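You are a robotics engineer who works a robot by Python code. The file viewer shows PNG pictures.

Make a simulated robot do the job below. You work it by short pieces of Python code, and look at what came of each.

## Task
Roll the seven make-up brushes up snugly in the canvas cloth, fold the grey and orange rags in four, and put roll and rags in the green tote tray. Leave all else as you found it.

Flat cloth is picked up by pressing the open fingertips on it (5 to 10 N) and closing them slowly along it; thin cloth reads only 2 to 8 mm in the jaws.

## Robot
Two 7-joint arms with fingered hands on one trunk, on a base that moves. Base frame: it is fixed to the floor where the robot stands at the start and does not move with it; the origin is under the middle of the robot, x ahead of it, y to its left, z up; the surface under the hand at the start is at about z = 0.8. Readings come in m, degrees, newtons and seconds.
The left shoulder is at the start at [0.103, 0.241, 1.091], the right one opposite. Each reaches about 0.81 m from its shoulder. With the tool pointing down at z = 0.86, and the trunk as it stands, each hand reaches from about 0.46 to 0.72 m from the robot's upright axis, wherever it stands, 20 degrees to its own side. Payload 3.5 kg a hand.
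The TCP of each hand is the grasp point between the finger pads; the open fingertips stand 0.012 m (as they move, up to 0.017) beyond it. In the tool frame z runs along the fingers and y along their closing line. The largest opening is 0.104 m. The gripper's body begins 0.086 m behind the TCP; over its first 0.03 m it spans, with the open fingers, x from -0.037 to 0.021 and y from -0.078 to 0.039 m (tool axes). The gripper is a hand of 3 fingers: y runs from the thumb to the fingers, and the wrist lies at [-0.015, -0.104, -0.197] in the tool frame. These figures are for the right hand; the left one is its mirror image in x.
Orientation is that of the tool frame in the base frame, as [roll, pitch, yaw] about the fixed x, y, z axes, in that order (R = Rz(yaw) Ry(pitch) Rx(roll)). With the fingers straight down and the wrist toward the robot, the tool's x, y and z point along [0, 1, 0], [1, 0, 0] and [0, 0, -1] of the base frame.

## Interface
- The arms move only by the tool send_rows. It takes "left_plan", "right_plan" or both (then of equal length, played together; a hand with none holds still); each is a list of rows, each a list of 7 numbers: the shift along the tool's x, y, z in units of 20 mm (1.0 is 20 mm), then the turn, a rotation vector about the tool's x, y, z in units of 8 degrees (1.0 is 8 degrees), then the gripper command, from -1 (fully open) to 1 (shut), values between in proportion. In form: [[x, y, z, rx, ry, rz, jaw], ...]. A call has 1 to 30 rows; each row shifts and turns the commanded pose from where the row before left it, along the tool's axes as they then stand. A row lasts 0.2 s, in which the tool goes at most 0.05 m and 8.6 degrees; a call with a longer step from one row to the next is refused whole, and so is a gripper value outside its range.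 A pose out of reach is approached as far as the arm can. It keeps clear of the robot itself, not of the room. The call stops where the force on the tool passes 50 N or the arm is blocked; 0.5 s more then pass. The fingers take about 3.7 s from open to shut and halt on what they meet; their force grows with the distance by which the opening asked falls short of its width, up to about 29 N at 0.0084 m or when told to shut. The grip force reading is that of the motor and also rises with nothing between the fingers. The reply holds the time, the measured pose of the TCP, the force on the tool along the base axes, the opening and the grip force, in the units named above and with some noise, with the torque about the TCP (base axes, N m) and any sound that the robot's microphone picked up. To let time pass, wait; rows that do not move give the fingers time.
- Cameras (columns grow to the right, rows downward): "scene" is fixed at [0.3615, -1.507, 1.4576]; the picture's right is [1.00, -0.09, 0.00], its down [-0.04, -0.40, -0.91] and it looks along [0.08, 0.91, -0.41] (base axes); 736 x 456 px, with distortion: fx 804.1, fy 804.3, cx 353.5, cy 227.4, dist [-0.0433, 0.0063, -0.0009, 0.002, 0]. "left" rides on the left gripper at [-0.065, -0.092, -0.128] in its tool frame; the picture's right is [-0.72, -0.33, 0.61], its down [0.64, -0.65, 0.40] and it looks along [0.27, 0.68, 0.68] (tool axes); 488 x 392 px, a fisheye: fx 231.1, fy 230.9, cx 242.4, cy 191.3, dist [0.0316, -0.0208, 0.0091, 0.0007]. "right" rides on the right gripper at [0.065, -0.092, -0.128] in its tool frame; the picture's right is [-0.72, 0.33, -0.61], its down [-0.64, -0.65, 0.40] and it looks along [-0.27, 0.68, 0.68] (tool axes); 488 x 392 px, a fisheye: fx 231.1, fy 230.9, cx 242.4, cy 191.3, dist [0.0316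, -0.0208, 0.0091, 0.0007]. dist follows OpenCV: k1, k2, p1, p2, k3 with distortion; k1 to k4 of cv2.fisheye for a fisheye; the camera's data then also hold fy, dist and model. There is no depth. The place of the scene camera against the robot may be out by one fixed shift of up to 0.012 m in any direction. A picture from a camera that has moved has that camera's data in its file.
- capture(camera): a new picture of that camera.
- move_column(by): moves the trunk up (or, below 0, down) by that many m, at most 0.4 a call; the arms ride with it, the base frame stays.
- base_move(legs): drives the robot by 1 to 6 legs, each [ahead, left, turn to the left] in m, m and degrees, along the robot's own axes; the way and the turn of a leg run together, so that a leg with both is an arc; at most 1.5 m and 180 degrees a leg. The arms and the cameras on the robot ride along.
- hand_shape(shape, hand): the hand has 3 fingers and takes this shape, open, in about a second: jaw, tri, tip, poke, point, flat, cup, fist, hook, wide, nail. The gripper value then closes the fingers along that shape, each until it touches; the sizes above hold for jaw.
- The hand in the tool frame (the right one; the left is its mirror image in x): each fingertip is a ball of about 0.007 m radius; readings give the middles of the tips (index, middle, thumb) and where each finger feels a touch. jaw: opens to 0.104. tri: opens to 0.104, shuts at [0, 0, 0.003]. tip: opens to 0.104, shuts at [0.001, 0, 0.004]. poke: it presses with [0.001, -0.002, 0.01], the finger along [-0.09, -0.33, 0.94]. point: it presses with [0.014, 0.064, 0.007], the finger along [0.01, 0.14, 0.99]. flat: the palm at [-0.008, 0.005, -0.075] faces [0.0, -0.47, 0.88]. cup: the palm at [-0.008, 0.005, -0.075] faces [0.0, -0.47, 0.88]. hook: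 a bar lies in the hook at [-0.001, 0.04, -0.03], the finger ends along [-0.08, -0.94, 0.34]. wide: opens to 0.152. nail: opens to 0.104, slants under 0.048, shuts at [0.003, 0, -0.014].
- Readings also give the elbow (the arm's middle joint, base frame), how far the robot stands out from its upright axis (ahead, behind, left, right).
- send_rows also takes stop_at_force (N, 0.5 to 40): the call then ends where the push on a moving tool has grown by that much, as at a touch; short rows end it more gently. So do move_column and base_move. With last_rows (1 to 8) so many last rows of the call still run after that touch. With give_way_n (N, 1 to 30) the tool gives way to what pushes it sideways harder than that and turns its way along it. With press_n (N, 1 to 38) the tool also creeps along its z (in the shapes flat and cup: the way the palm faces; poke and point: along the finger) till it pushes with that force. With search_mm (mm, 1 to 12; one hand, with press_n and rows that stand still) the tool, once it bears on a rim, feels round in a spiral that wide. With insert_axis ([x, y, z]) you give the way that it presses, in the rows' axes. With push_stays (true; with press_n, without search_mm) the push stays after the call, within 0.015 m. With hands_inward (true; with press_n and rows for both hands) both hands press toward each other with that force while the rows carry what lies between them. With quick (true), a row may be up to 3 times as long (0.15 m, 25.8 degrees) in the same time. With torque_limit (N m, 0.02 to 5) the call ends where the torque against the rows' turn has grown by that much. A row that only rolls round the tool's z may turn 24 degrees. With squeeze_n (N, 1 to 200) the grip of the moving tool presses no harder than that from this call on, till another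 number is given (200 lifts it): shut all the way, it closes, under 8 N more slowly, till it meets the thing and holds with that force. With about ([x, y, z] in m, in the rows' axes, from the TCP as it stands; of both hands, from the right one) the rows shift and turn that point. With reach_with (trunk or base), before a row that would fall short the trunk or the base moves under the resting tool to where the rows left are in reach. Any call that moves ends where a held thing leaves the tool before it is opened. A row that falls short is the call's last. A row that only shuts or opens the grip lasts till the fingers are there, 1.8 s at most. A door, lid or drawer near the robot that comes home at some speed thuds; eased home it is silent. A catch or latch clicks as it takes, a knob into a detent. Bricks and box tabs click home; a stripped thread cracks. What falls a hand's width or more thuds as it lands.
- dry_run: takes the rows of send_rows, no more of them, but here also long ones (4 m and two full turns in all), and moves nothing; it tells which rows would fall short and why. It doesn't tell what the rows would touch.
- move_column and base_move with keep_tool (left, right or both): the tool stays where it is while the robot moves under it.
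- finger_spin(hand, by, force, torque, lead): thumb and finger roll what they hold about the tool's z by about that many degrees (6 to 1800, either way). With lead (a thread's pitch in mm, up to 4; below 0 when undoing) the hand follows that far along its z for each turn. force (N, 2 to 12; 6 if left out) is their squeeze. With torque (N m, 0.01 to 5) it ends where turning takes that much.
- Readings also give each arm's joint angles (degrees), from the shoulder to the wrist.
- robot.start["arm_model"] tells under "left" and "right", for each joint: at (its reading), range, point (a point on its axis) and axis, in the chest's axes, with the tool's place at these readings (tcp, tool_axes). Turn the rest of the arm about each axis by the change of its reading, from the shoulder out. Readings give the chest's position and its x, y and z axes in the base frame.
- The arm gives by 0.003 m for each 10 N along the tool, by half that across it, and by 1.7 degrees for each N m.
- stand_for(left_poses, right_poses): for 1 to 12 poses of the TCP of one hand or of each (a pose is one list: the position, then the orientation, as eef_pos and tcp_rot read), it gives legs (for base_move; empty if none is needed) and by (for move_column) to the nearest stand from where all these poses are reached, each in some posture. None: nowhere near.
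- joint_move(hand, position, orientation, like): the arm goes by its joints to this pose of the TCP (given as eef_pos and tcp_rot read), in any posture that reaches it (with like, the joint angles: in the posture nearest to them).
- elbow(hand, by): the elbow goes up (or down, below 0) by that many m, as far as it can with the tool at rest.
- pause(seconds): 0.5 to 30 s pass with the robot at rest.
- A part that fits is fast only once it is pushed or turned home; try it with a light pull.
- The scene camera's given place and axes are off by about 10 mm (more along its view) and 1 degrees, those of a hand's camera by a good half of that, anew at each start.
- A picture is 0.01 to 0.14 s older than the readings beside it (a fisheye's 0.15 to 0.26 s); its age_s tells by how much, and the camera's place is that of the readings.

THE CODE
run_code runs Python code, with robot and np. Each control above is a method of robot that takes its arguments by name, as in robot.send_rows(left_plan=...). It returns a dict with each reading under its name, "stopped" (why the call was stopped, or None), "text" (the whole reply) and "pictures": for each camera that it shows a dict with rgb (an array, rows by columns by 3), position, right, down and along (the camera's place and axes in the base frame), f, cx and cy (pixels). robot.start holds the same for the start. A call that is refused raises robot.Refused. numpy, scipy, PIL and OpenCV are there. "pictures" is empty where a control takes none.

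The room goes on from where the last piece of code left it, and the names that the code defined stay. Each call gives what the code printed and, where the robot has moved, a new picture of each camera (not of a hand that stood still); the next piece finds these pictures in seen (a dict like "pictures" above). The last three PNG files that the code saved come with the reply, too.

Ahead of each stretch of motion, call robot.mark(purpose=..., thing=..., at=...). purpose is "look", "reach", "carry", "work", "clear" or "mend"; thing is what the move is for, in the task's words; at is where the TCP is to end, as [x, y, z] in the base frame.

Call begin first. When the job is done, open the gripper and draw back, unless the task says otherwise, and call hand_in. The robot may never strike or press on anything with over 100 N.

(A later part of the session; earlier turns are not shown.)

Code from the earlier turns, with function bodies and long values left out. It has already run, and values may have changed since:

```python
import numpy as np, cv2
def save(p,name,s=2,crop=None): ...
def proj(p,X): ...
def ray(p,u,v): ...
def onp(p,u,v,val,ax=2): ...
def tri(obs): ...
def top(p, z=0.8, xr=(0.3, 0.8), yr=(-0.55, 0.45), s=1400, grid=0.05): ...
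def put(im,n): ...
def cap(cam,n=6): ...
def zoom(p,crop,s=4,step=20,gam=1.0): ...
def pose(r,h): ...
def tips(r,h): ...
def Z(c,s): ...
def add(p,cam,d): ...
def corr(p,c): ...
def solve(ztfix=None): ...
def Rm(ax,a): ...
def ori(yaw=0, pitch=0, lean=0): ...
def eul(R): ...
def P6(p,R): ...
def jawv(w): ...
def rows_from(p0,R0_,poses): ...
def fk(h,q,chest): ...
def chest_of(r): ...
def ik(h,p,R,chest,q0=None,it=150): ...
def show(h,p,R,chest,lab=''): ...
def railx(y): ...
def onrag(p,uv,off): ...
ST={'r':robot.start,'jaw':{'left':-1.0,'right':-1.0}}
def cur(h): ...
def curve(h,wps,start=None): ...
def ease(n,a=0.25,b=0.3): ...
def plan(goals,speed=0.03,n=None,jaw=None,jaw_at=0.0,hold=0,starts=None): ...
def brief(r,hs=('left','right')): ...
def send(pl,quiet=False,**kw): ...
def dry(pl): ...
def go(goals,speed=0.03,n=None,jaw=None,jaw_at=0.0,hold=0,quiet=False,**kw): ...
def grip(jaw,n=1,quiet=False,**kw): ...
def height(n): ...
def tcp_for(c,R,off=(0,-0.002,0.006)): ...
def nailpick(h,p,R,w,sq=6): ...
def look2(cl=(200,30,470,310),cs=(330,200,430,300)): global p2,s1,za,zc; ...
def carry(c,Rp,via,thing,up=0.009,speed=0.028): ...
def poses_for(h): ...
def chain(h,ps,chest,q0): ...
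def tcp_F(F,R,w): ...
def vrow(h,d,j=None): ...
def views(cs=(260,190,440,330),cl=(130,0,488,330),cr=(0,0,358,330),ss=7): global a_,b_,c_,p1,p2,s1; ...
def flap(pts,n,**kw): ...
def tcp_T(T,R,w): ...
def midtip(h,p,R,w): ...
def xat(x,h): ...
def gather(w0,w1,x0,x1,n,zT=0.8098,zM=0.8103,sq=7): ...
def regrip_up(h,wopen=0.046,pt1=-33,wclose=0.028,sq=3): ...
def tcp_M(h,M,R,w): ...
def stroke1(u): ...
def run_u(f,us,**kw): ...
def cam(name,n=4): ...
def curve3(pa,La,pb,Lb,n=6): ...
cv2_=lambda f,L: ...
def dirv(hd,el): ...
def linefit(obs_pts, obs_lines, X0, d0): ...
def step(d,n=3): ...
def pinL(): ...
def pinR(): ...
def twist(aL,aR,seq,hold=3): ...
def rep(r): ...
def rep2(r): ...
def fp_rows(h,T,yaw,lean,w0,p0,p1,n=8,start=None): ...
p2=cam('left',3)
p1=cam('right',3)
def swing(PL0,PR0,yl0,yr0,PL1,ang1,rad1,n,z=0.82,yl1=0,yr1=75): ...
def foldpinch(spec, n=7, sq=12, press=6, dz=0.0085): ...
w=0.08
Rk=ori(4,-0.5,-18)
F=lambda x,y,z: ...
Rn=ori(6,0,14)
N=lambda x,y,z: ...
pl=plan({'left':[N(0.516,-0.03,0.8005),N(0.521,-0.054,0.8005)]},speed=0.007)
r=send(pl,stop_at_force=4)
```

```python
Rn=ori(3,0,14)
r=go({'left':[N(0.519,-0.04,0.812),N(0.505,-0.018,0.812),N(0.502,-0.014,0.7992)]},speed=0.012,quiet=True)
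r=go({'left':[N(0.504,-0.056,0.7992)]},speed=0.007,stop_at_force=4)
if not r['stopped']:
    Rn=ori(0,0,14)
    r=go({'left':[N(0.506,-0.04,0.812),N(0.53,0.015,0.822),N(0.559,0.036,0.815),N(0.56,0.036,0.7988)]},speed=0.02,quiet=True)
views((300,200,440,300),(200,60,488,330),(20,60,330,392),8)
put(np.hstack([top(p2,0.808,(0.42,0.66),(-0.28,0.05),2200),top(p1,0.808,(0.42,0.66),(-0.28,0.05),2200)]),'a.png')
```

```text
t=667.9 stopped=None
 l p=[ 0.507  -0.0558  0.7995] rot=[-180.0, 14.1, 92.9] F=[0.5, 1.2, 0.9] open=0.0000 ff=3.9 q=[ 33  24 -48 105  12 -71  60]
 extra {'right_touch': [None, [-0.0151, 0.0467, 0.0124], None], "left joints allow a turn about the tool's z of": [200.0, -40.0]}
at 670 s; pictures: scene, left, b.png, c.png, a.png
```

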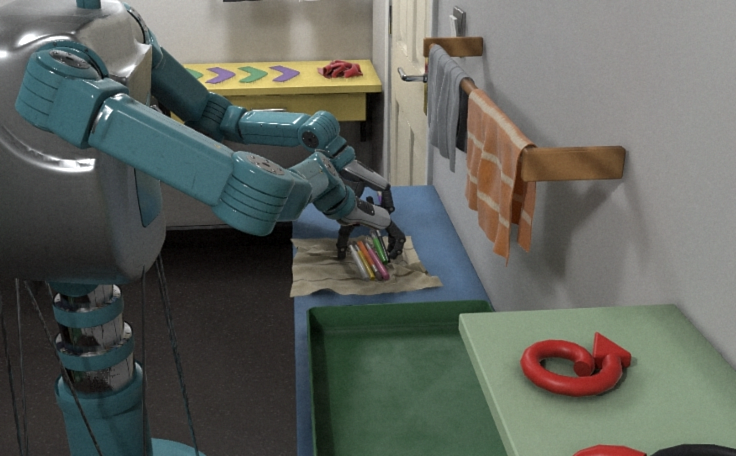

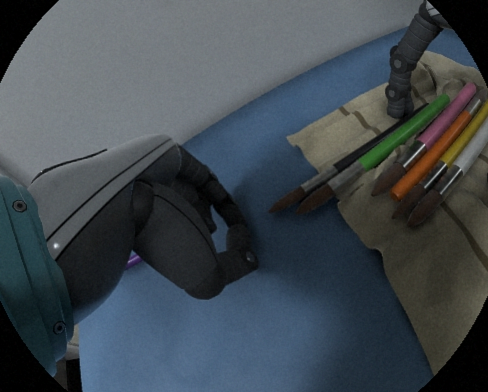

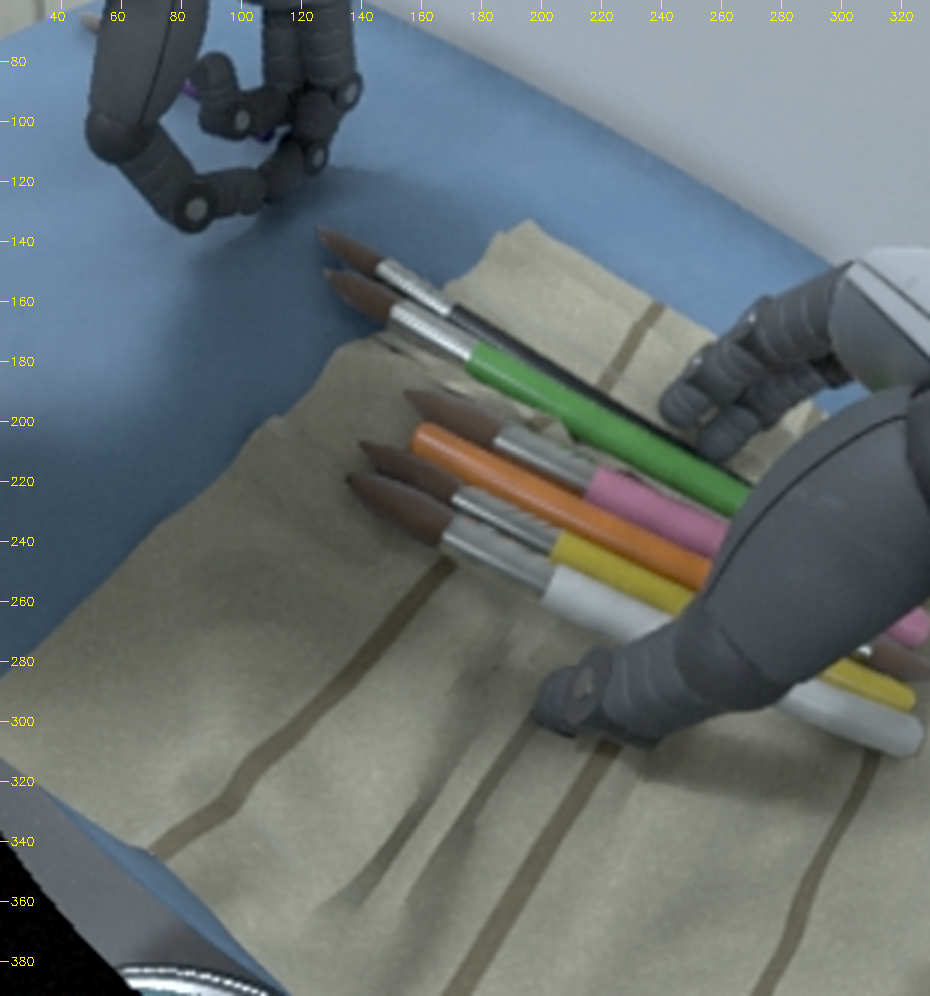

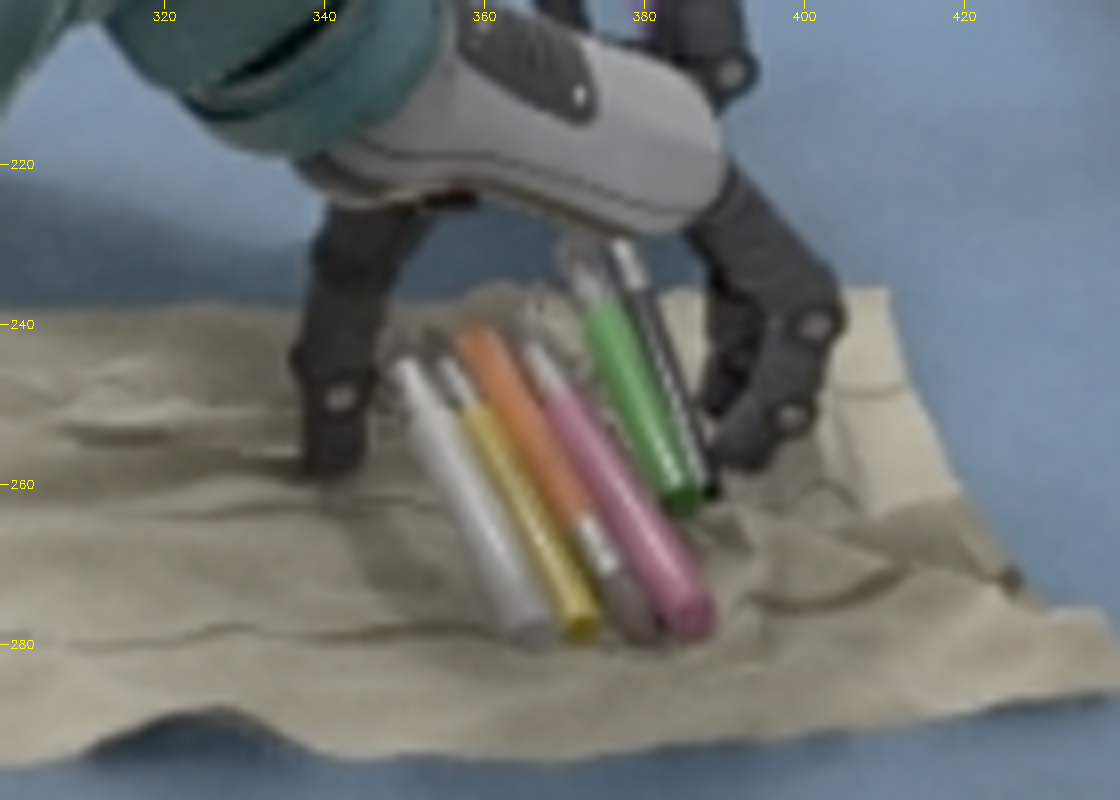

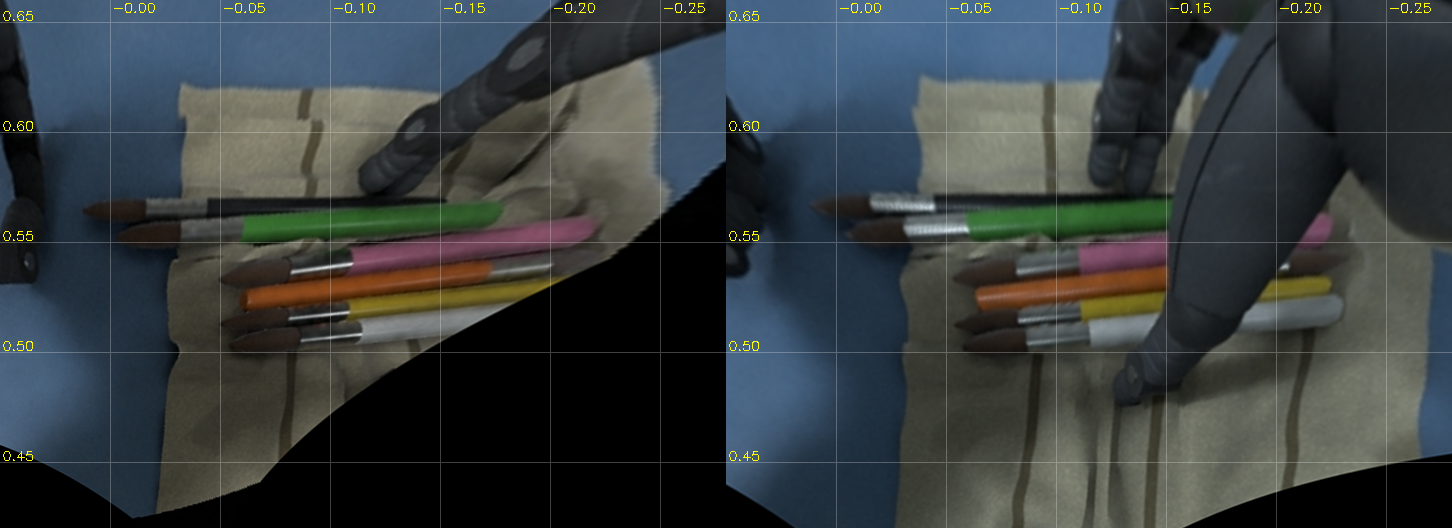

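```python
r=go({'left':[N(0.56,-0.01,0.7988),N(0.561,-0.03,0.7995),N(0.562,-0.056,0.8)]},speed=0.007,stop_at_force=4)
views((300,200,440,300),(200,60,488,330),(60,100,370,392),8)
put(np.hstack([top(p2,0.808,(0.42,0.66),(-0.28,0.05),2200),top(p1,0.808,(0.42,0.66),(-0.28,0.05),2200)]),'a.png')
```

```text
t=674.7 stopped=None
 l p=[ 0.5651 -0.056   0.8001] rot=[180.0, 13.8, 89.8] F=[0.6, 1.2, 1.0] open=0.0000 ff=3.8 q=[ 41  21 -47  91  20 -64  51]
 extra {'right_touch': [None, [-0.0151, 0.048, 0.0121], None], "left joints allow a turn about the tool's z of": [100.0, -110.0]}
at 675 s; pictures: scene, left, b.png, c.png, a.png
```

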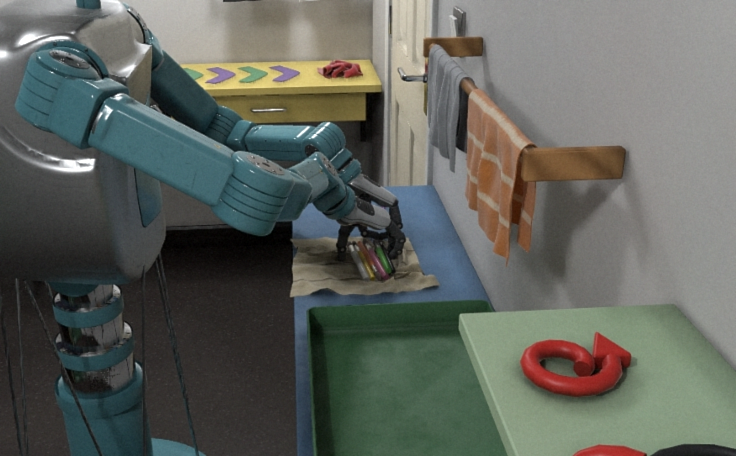

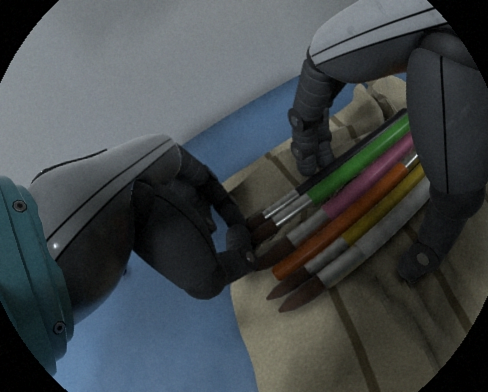

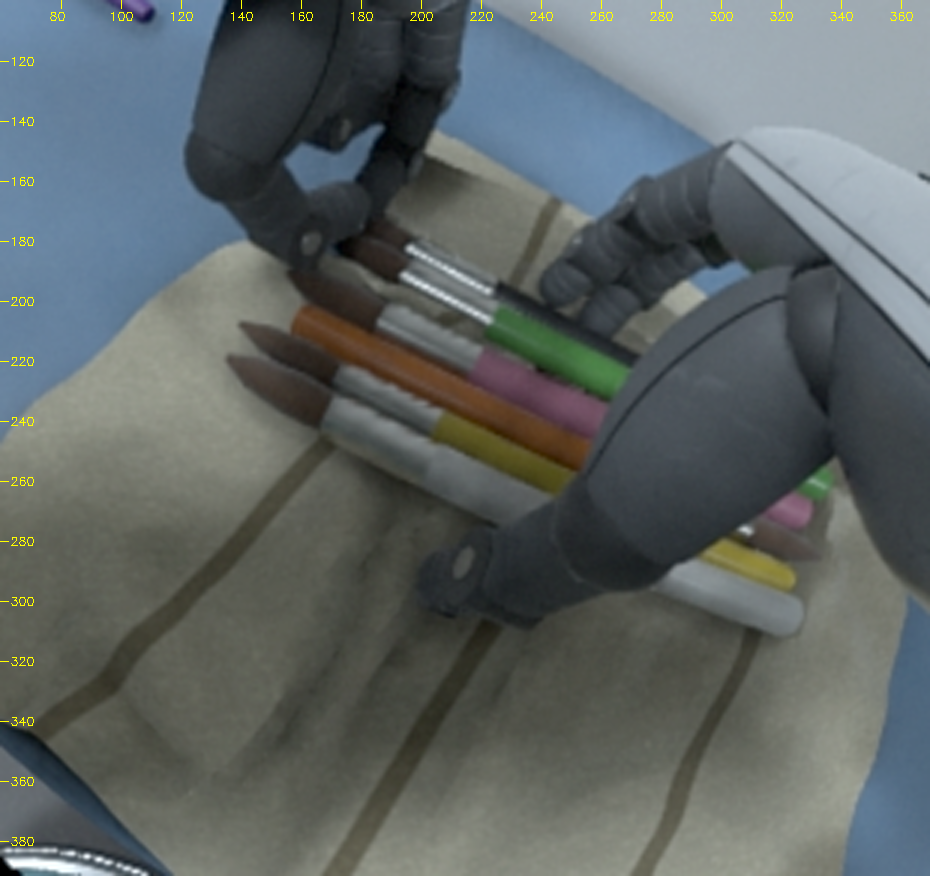

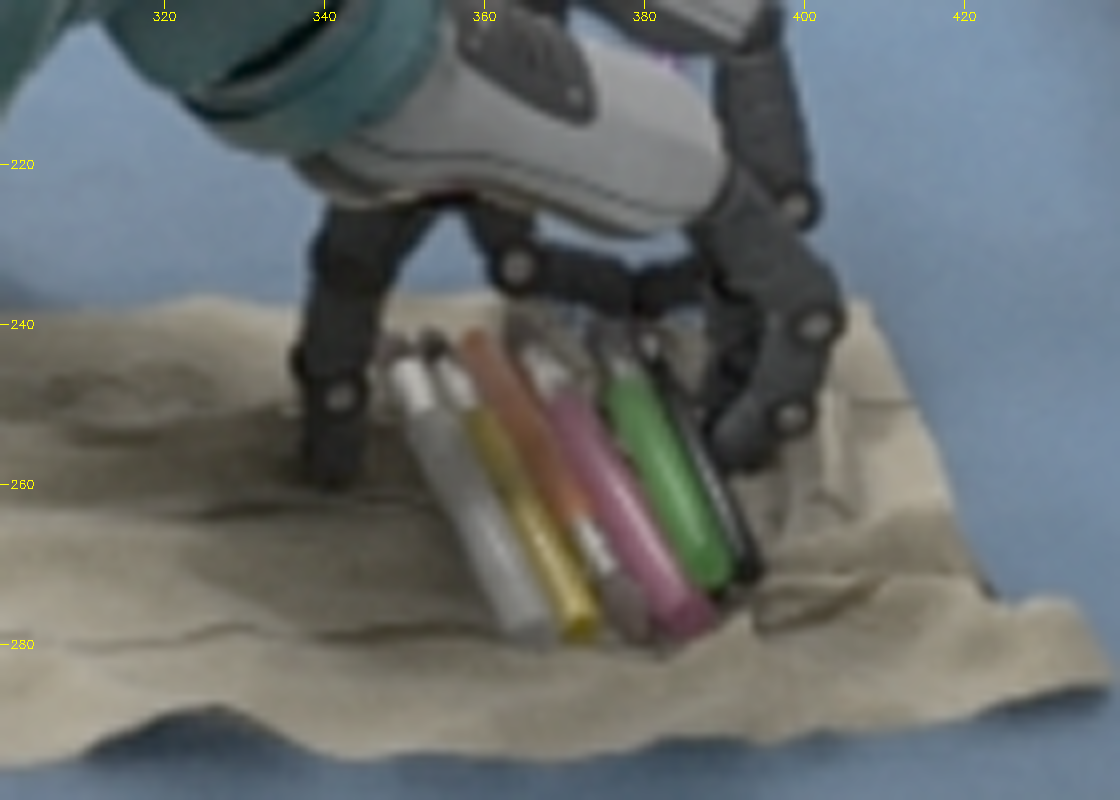

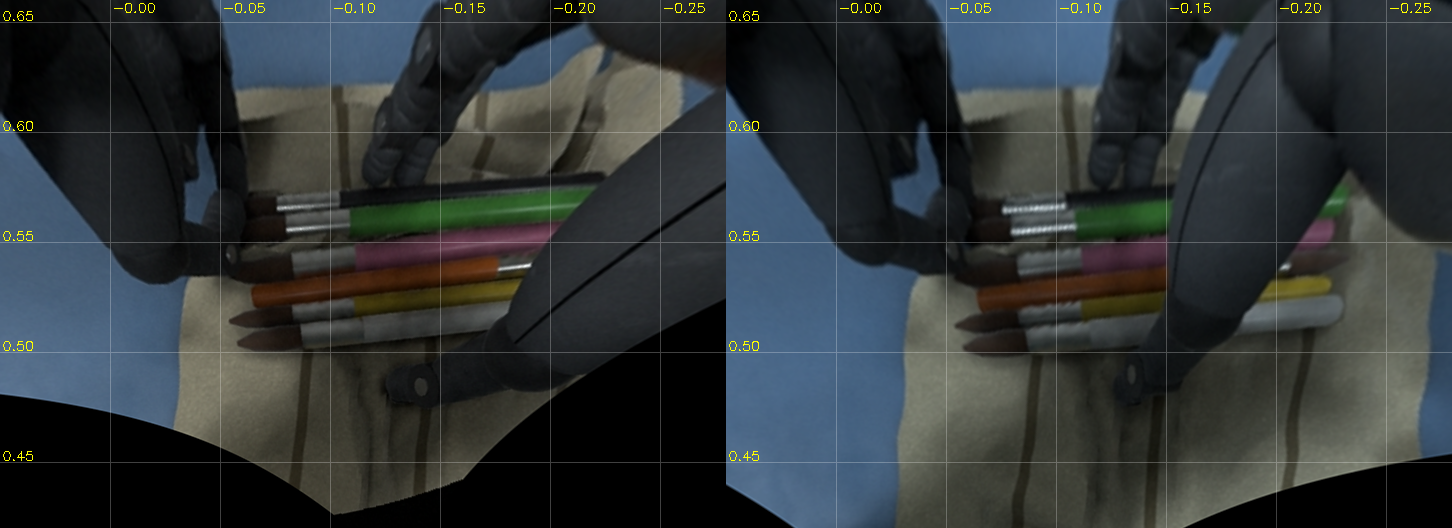

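```python
pL,RL=cur('left');pR,RR=cur('right')
robot.mark(purpose='reach',thing='purple make-up brush',at=[0.60,0.145,0.80])
pl=plan({'left':[(pL+[0,0.008,0.025],RL),(np.array([0.585,0.06,0.86]),ori(0,0,8)),(np.array([0.60,0.145,0.845]),ori(-2,0,2))],'right':[(pR+[0,0,0.04],RR),(np.array([0.56,-0.25,0.885]),ori(0,0,-10))]},speed=0.035,jaw={'left':jawv(0.022),'right':jawv(0.026)},jaw_at=0.25,hold=1)
r=send(pl)
p2=cam('left',3);p1=cam('right',3)
put(np.hstack([top(p2,0.8045,(0.54,0.66),(0.04,0.27),3000),top(p1,0.8045,(0.54,0.66),(0.04,0.27),3000)]),'a.png')
put(np.hstack([top(p2,0.808,(0.36,0.68),(-0.30,0.02),2200),top(p1,0.808,(0.36,0.68),(-0.30,0.02),2200)]),'b.png')
print(tips(r,'left'))
```

```text
t=677.2 stopped=None
 l p=[0.5989 0.1458 0.8443] rot=[179.9, 2.1, 88.3] F=[0.3, -0.6, 0.5] open=0.0229 ff=0.1 q=[ 46  42 -41  89  37 -63  31]
 r p=[ 0.5595 -0.2504  0.8839] rot=[-179.7, -10.1, 89.8] F=[0.9, 0.5, 1.1] open=0.0244 ff=0.0 q=[ 83  38 -94 103  41 -61  82]
 extra {"left joints allow a turn about the tool's z of": [80.0, -120.0], "right joints allow a turn about the tool's z of": [130.0, -40.0]}
[[0.6167 0.1432 0.8578]
 [0.595  0.1564 0.8908]
 [0.5787 0.1442 0.8591]]
at 677 s; pictures: scene, right, left, a.png, b.png
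```

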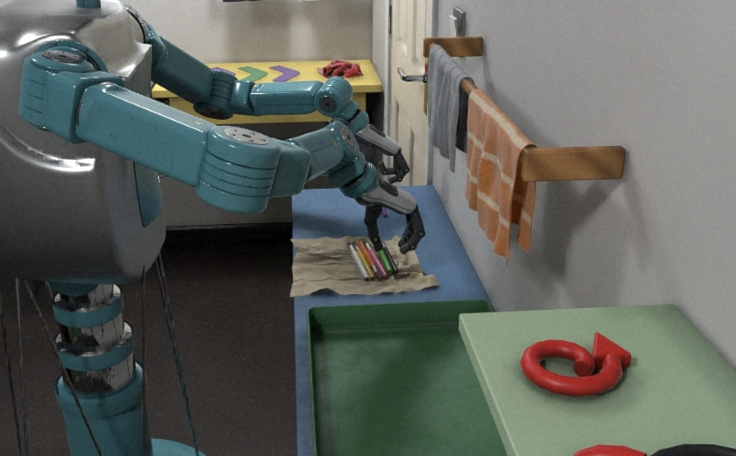

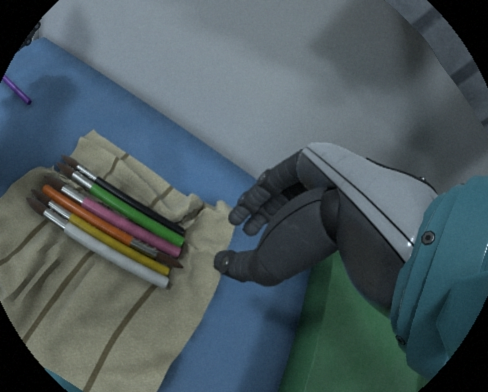

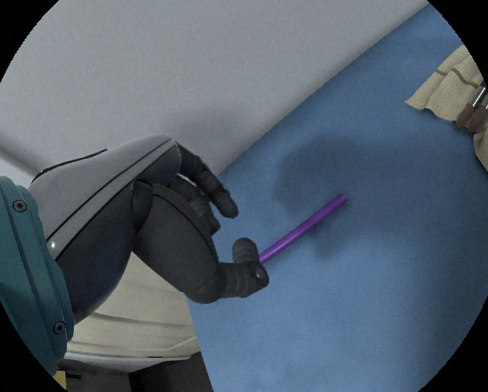

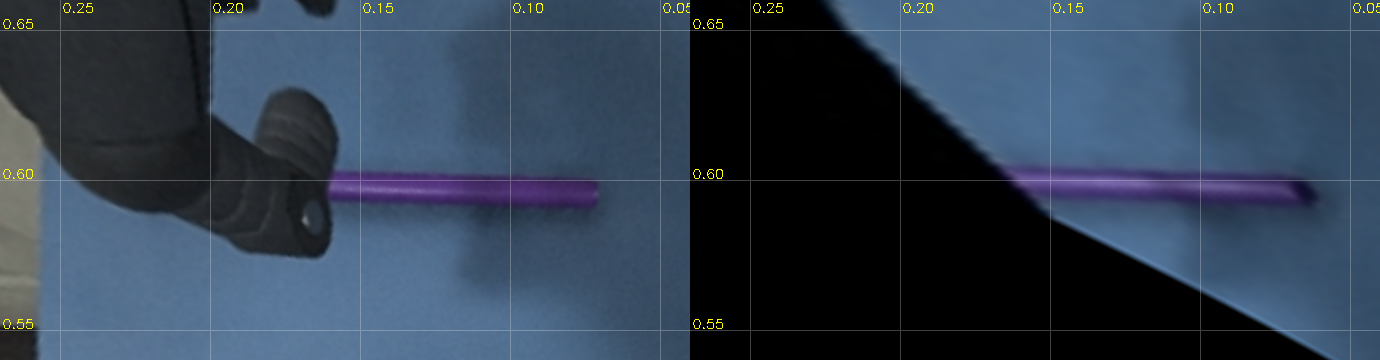

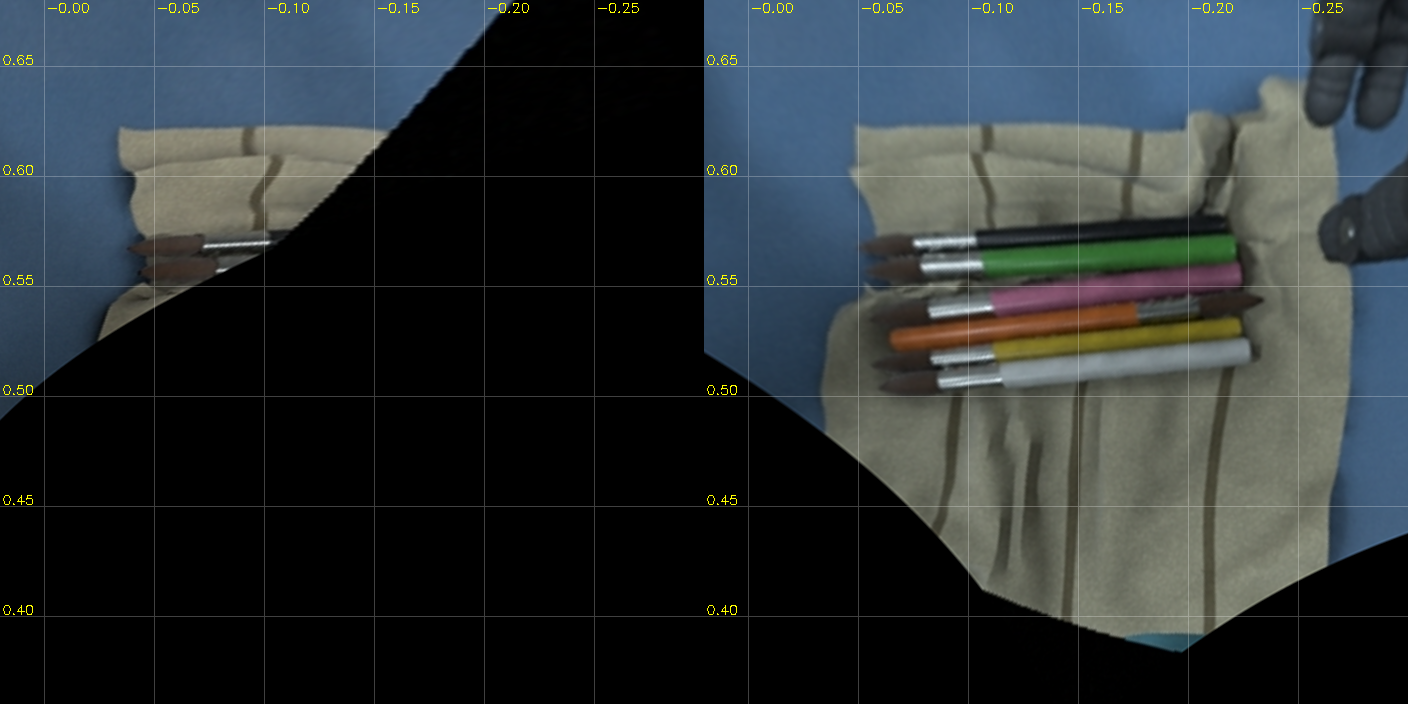

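```python
brief(ST['r'])
views()
```

```text
t=677.2 stopped=None
 l p=[0.5989 0.1458 0.8443] rot=[179.9, 2.1, 88.3] F=[0.3, -0.6, 0.5] open=0.0229 ff=0.1 q=[ 46  42 -41  89  37 -63  31]
 r p=[ 0.5595 -0.2504  0.8839] rot=[-179.7, -10.1, 89.8] F=[0.9, 0.5, 1.1] open=0.0244 ff=0.0 q=[ 83  38 -94 103  41 -61  82]
 extra {"left joints allow a turn about the tool's z of": [80.0, -120.0], "right joints allow a turn about the tool's z of": [130.0, -40.0]}
at 677 s; pictures: a.png, b.png, c.png
```

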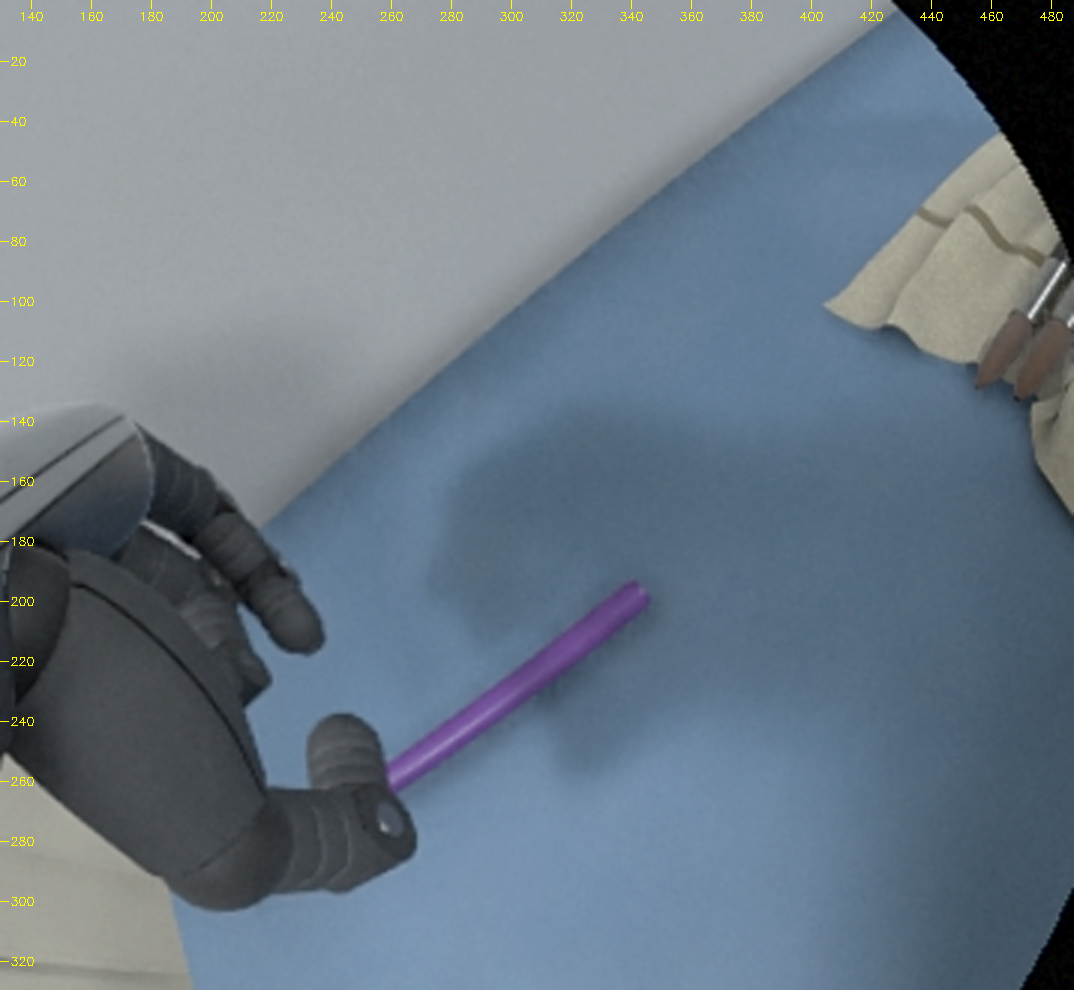

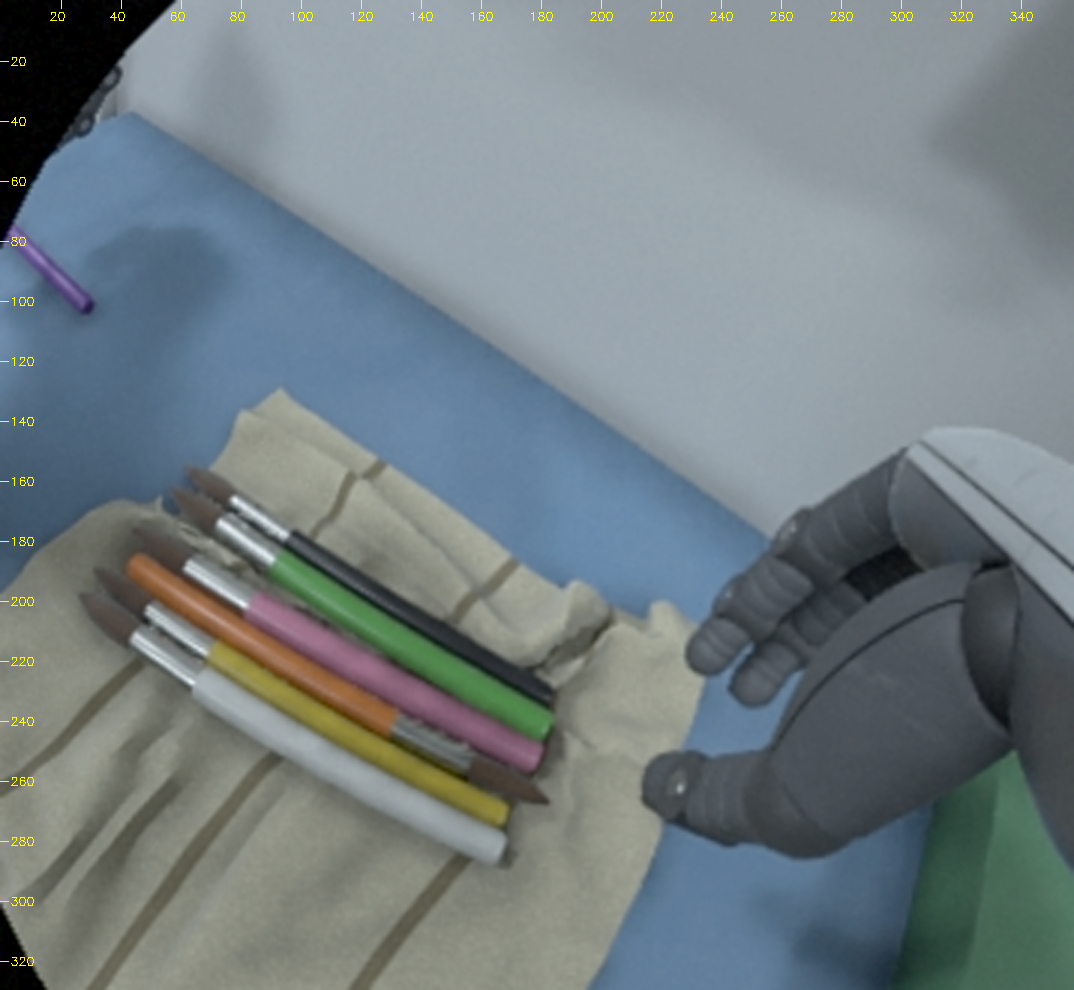

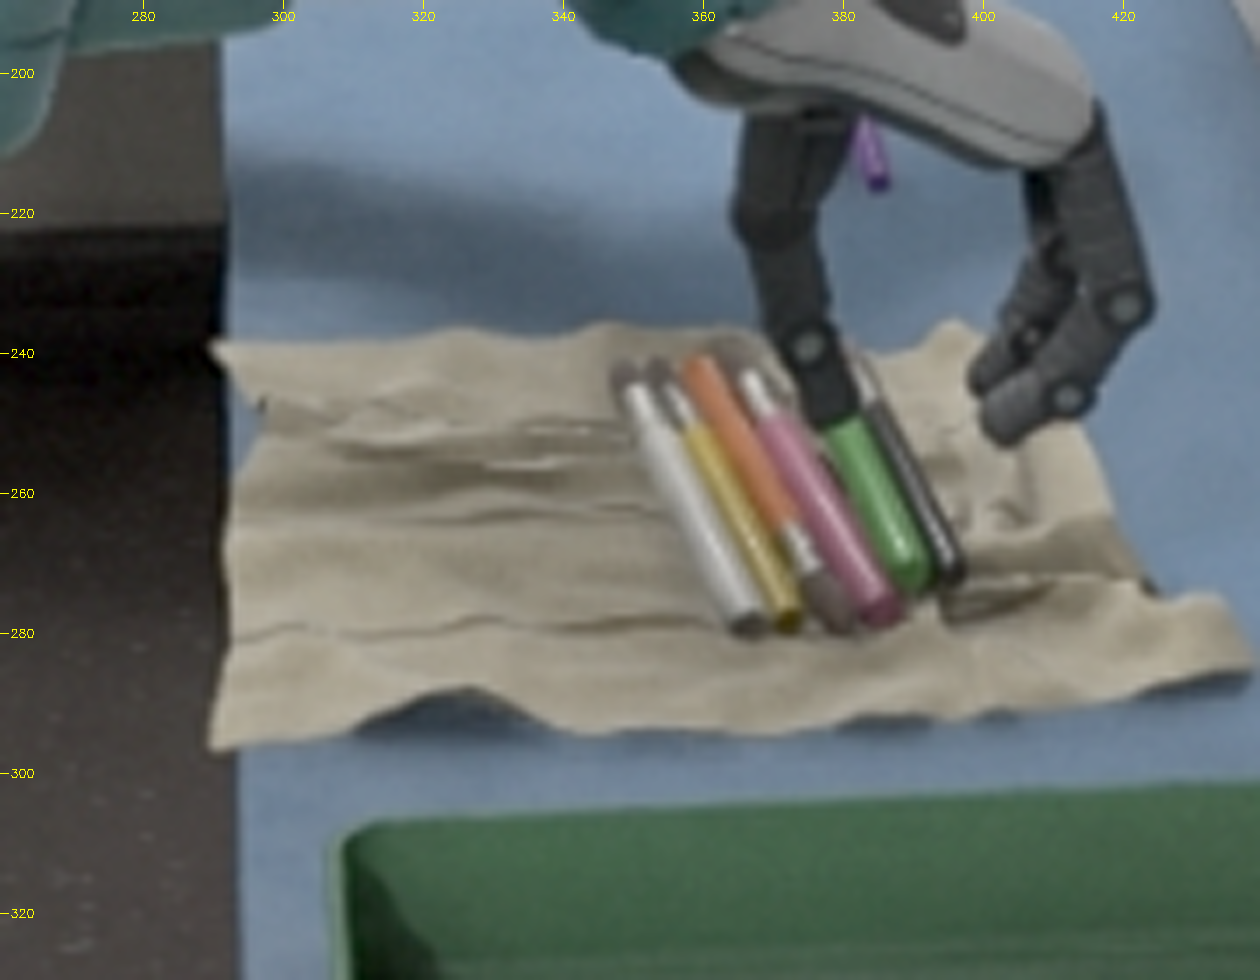

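```python
r=nailpick('left',[0.600,0.145,0.803],ori(-2,0,2),0.022,sq=6)
if not r['stopped']:
    robot.mark(purpose='carry',thing='purple make-up brush',at=[0.527,-0.135,0.822])
    r=send({'left_plan':[vrow('left',[0,0,0.008],1.0)]*5})
views()
```

```text
down [0.6001, 0.1441, 0.8005] [0.2, 0.0, 0.4] None
t=681.6 stopped=None
 l p=[0.6006 0.1441 0.8001] rot=[179.8, 2.1, 87.8] F=[-0.1, 0.6, 3.5] open=0.0000 ff=5.8 q=[ 44  39 -42  83  35 -57  29]
 extra {'left_mean force': [-0.19, 0.2, 3.22], 'left_touch': [None, None, [-0.0013, -0.0018, -0.0135]], 'right_mean force': [0.88, 0.5, 1.13], "left joints allow a turn about the tool's z of": [70.0, -110.0]}
[[-0.0035, 0.0037, -0.0149], [0.0083, -0.0037, -0.0571], [-0.0016, -0.0085, -0.0171]]
t=682.4 stopped=stopped in row 3 (left hand): the held thing left the tool; the commanded pose is now the measured one
 l p=[0.6    0.1443 0.8158] rot=[179.9, 2.1, 87.8] F=[-0.5, 0.3, 0.3] open=0.0000 ff=5.7 q=[ 44  40 -42  85  36 -59  30]
 extra {"left joints allow a turn about the tool's z of": [80.0, -110.0], 'stopped in row 3 (left hand)': 'the held thing left the tool; the commanded pose is now the measured one'}
at 682 s; pictures: scene, right, left, a.png, b.png, c.png
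```

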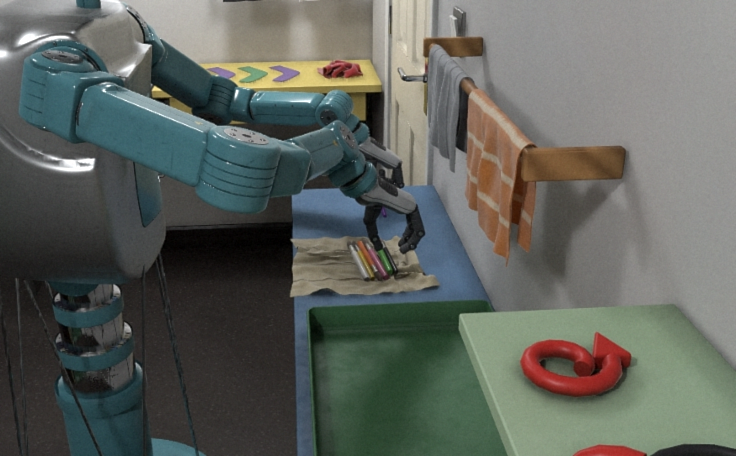

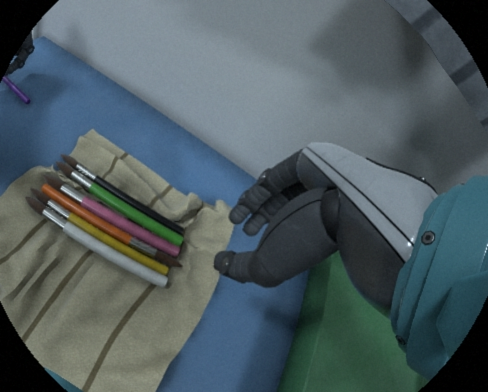

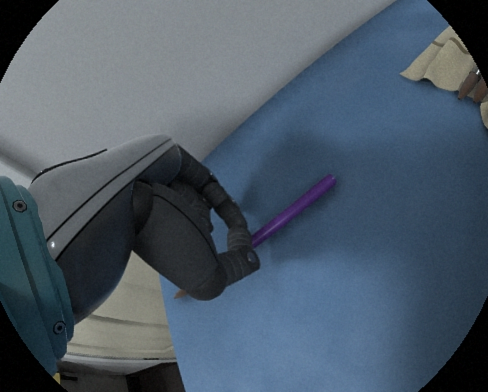

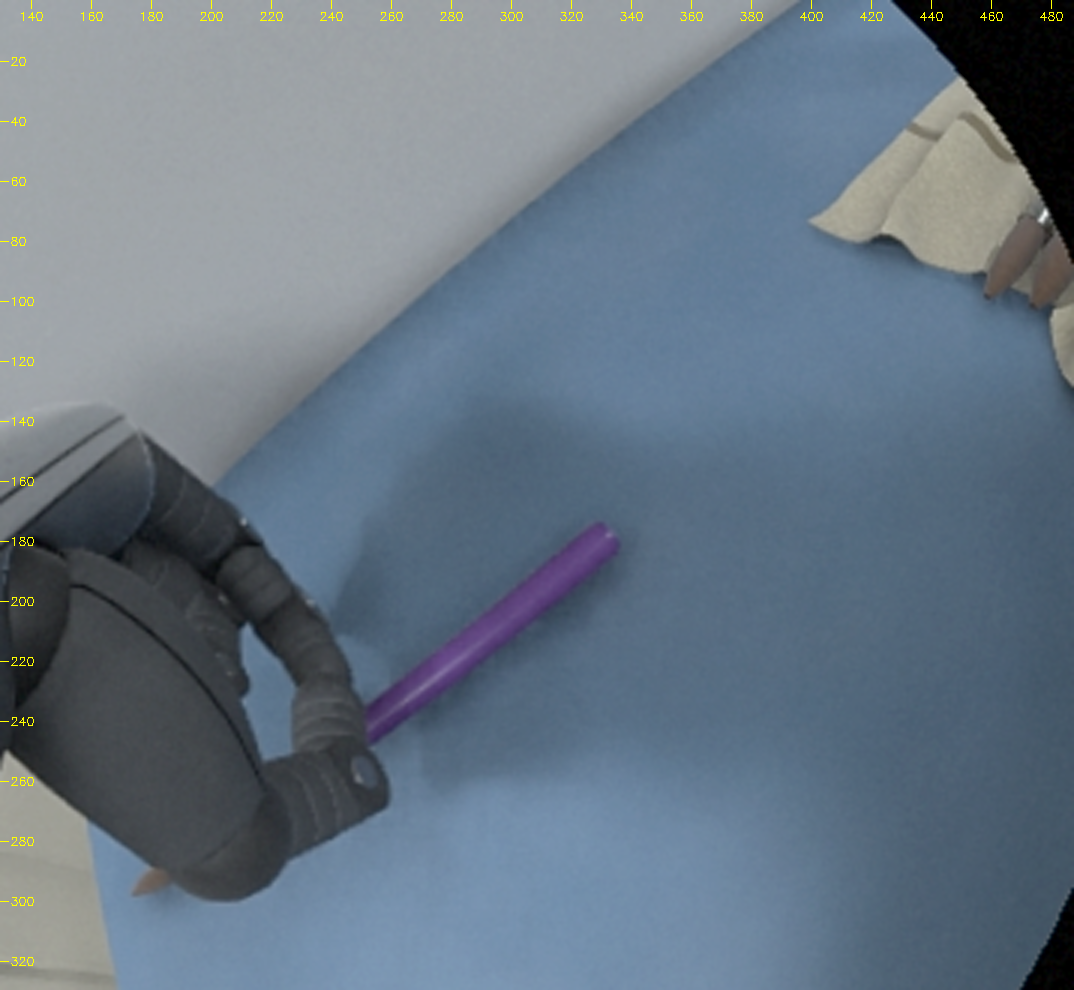

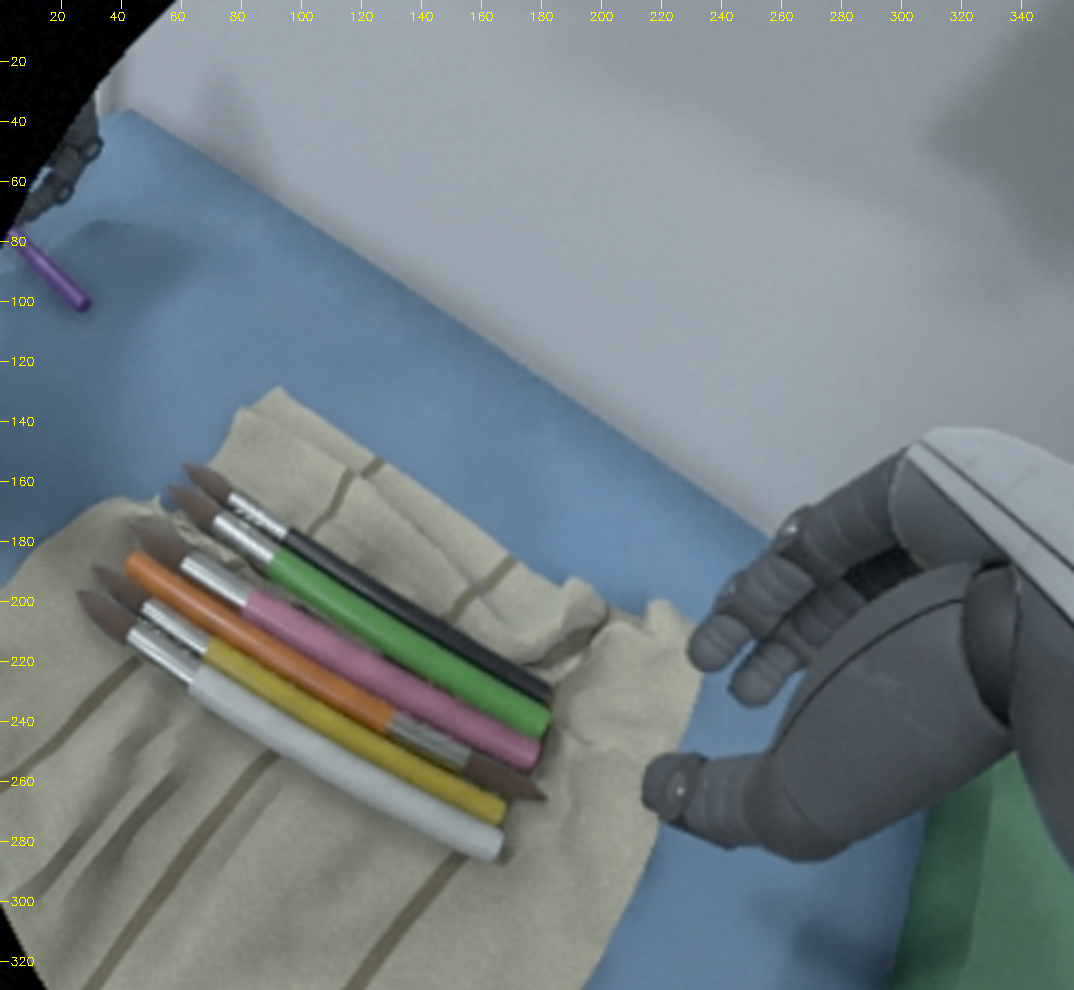

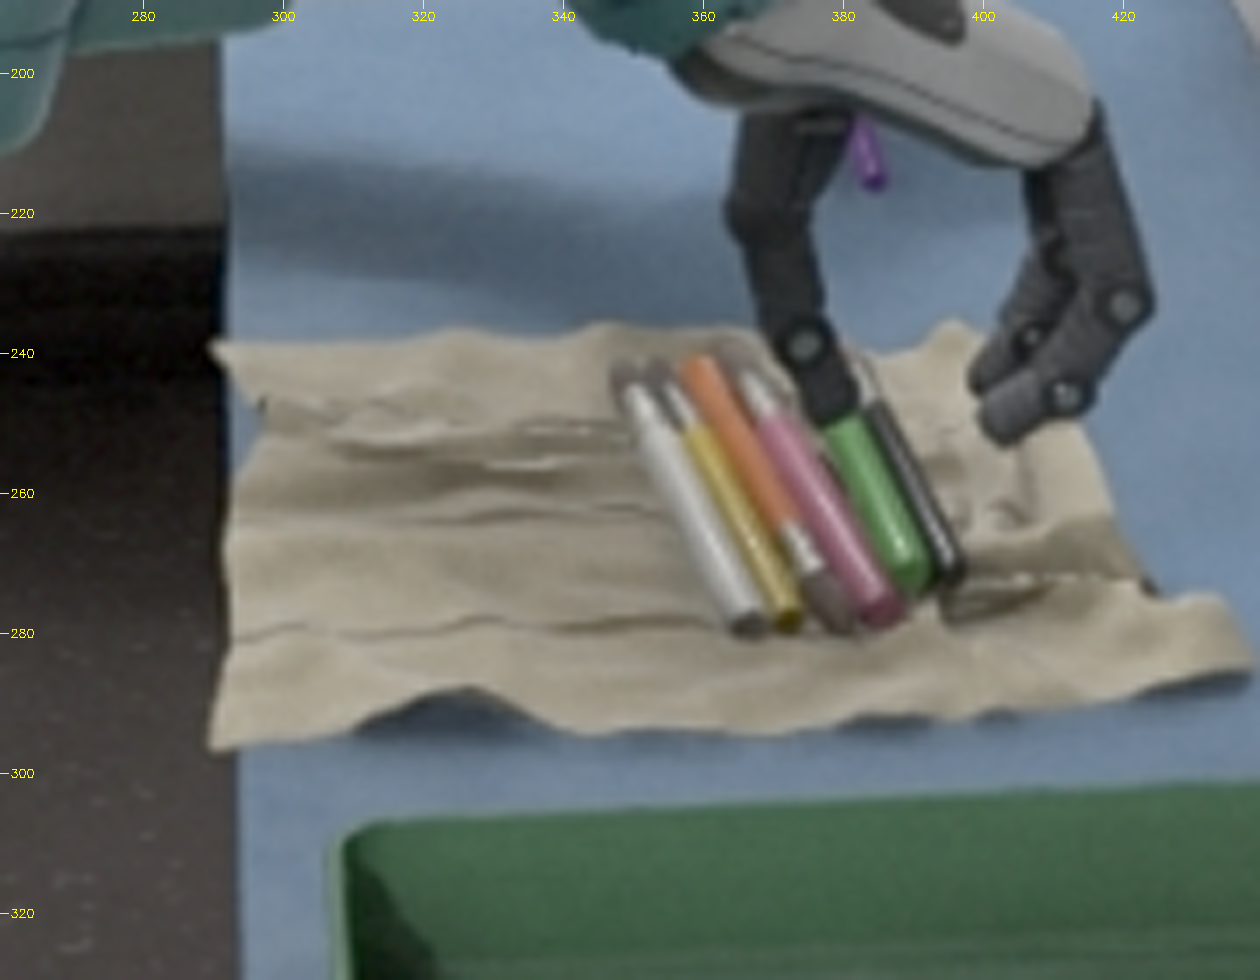

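```python
robot.mark(purpose='mend',thing='purple make-up brush',at=[0.600,0.145,0.795])
R=ori(-2,0,2)
r=grip({'left':jawv(0.022)},n=1,quiet=True)
print(tips(r,'left').round(4), r['left_fingertips'])
p2=cam('left')
for uv in [(335,178),(255,240)]:
    print(onp(p2,*uv,0.805))
r=go({'left':[([0.5995,0.147,0.797],R)]},n=4,quiet=True)
r=grip({'left':jawv(0.022)},n=4,press_n=3);print(tips(r,'left').round(4))
p2=cam('left');put(zoom(p2,(180,150,360,300),6,gam=0.7),'a.png')
```

```text
[[0.6187 0.1424 0.8293]
 [0.5961 0.1551 0.8633]
 [0.5808 0.1426 0.8307]] [[-0.0018, 0.0188, -0.0134], [0.0088, -0.0042, -0.0479], [-0.0031, -0.0191, -0.0148]]
[0.5961 0.0687 0.805 ]
[0.5993 0.1431 0.805 ]
t=685.7 stopped=None
 l p=[0.5998 0.1467 0.7935] rot=[179.8, 2.1, 87.7] F=[0.2, 0.1, 2.3] open=0.0218 ff=0.1 q=[ 43  39 -42  82  35 -56  29]
 extra {'left_mean force': [0.21, -0.12, 0.63], 'left_touch': [[-0.0067, 0.0137, -0.0056], None, None], 'right_mean force': [1.12, 0.42, 1.08], "left joints allow a turn about the tool's z of": [70.0, -110.0]}
[[0.6175 0.1443 0.8073]
 [0.5959 0.1574 0.841 ]
 [0.5806 0.1449 0.8083]]
at 686 s; pictures: scene, left, a.png
```

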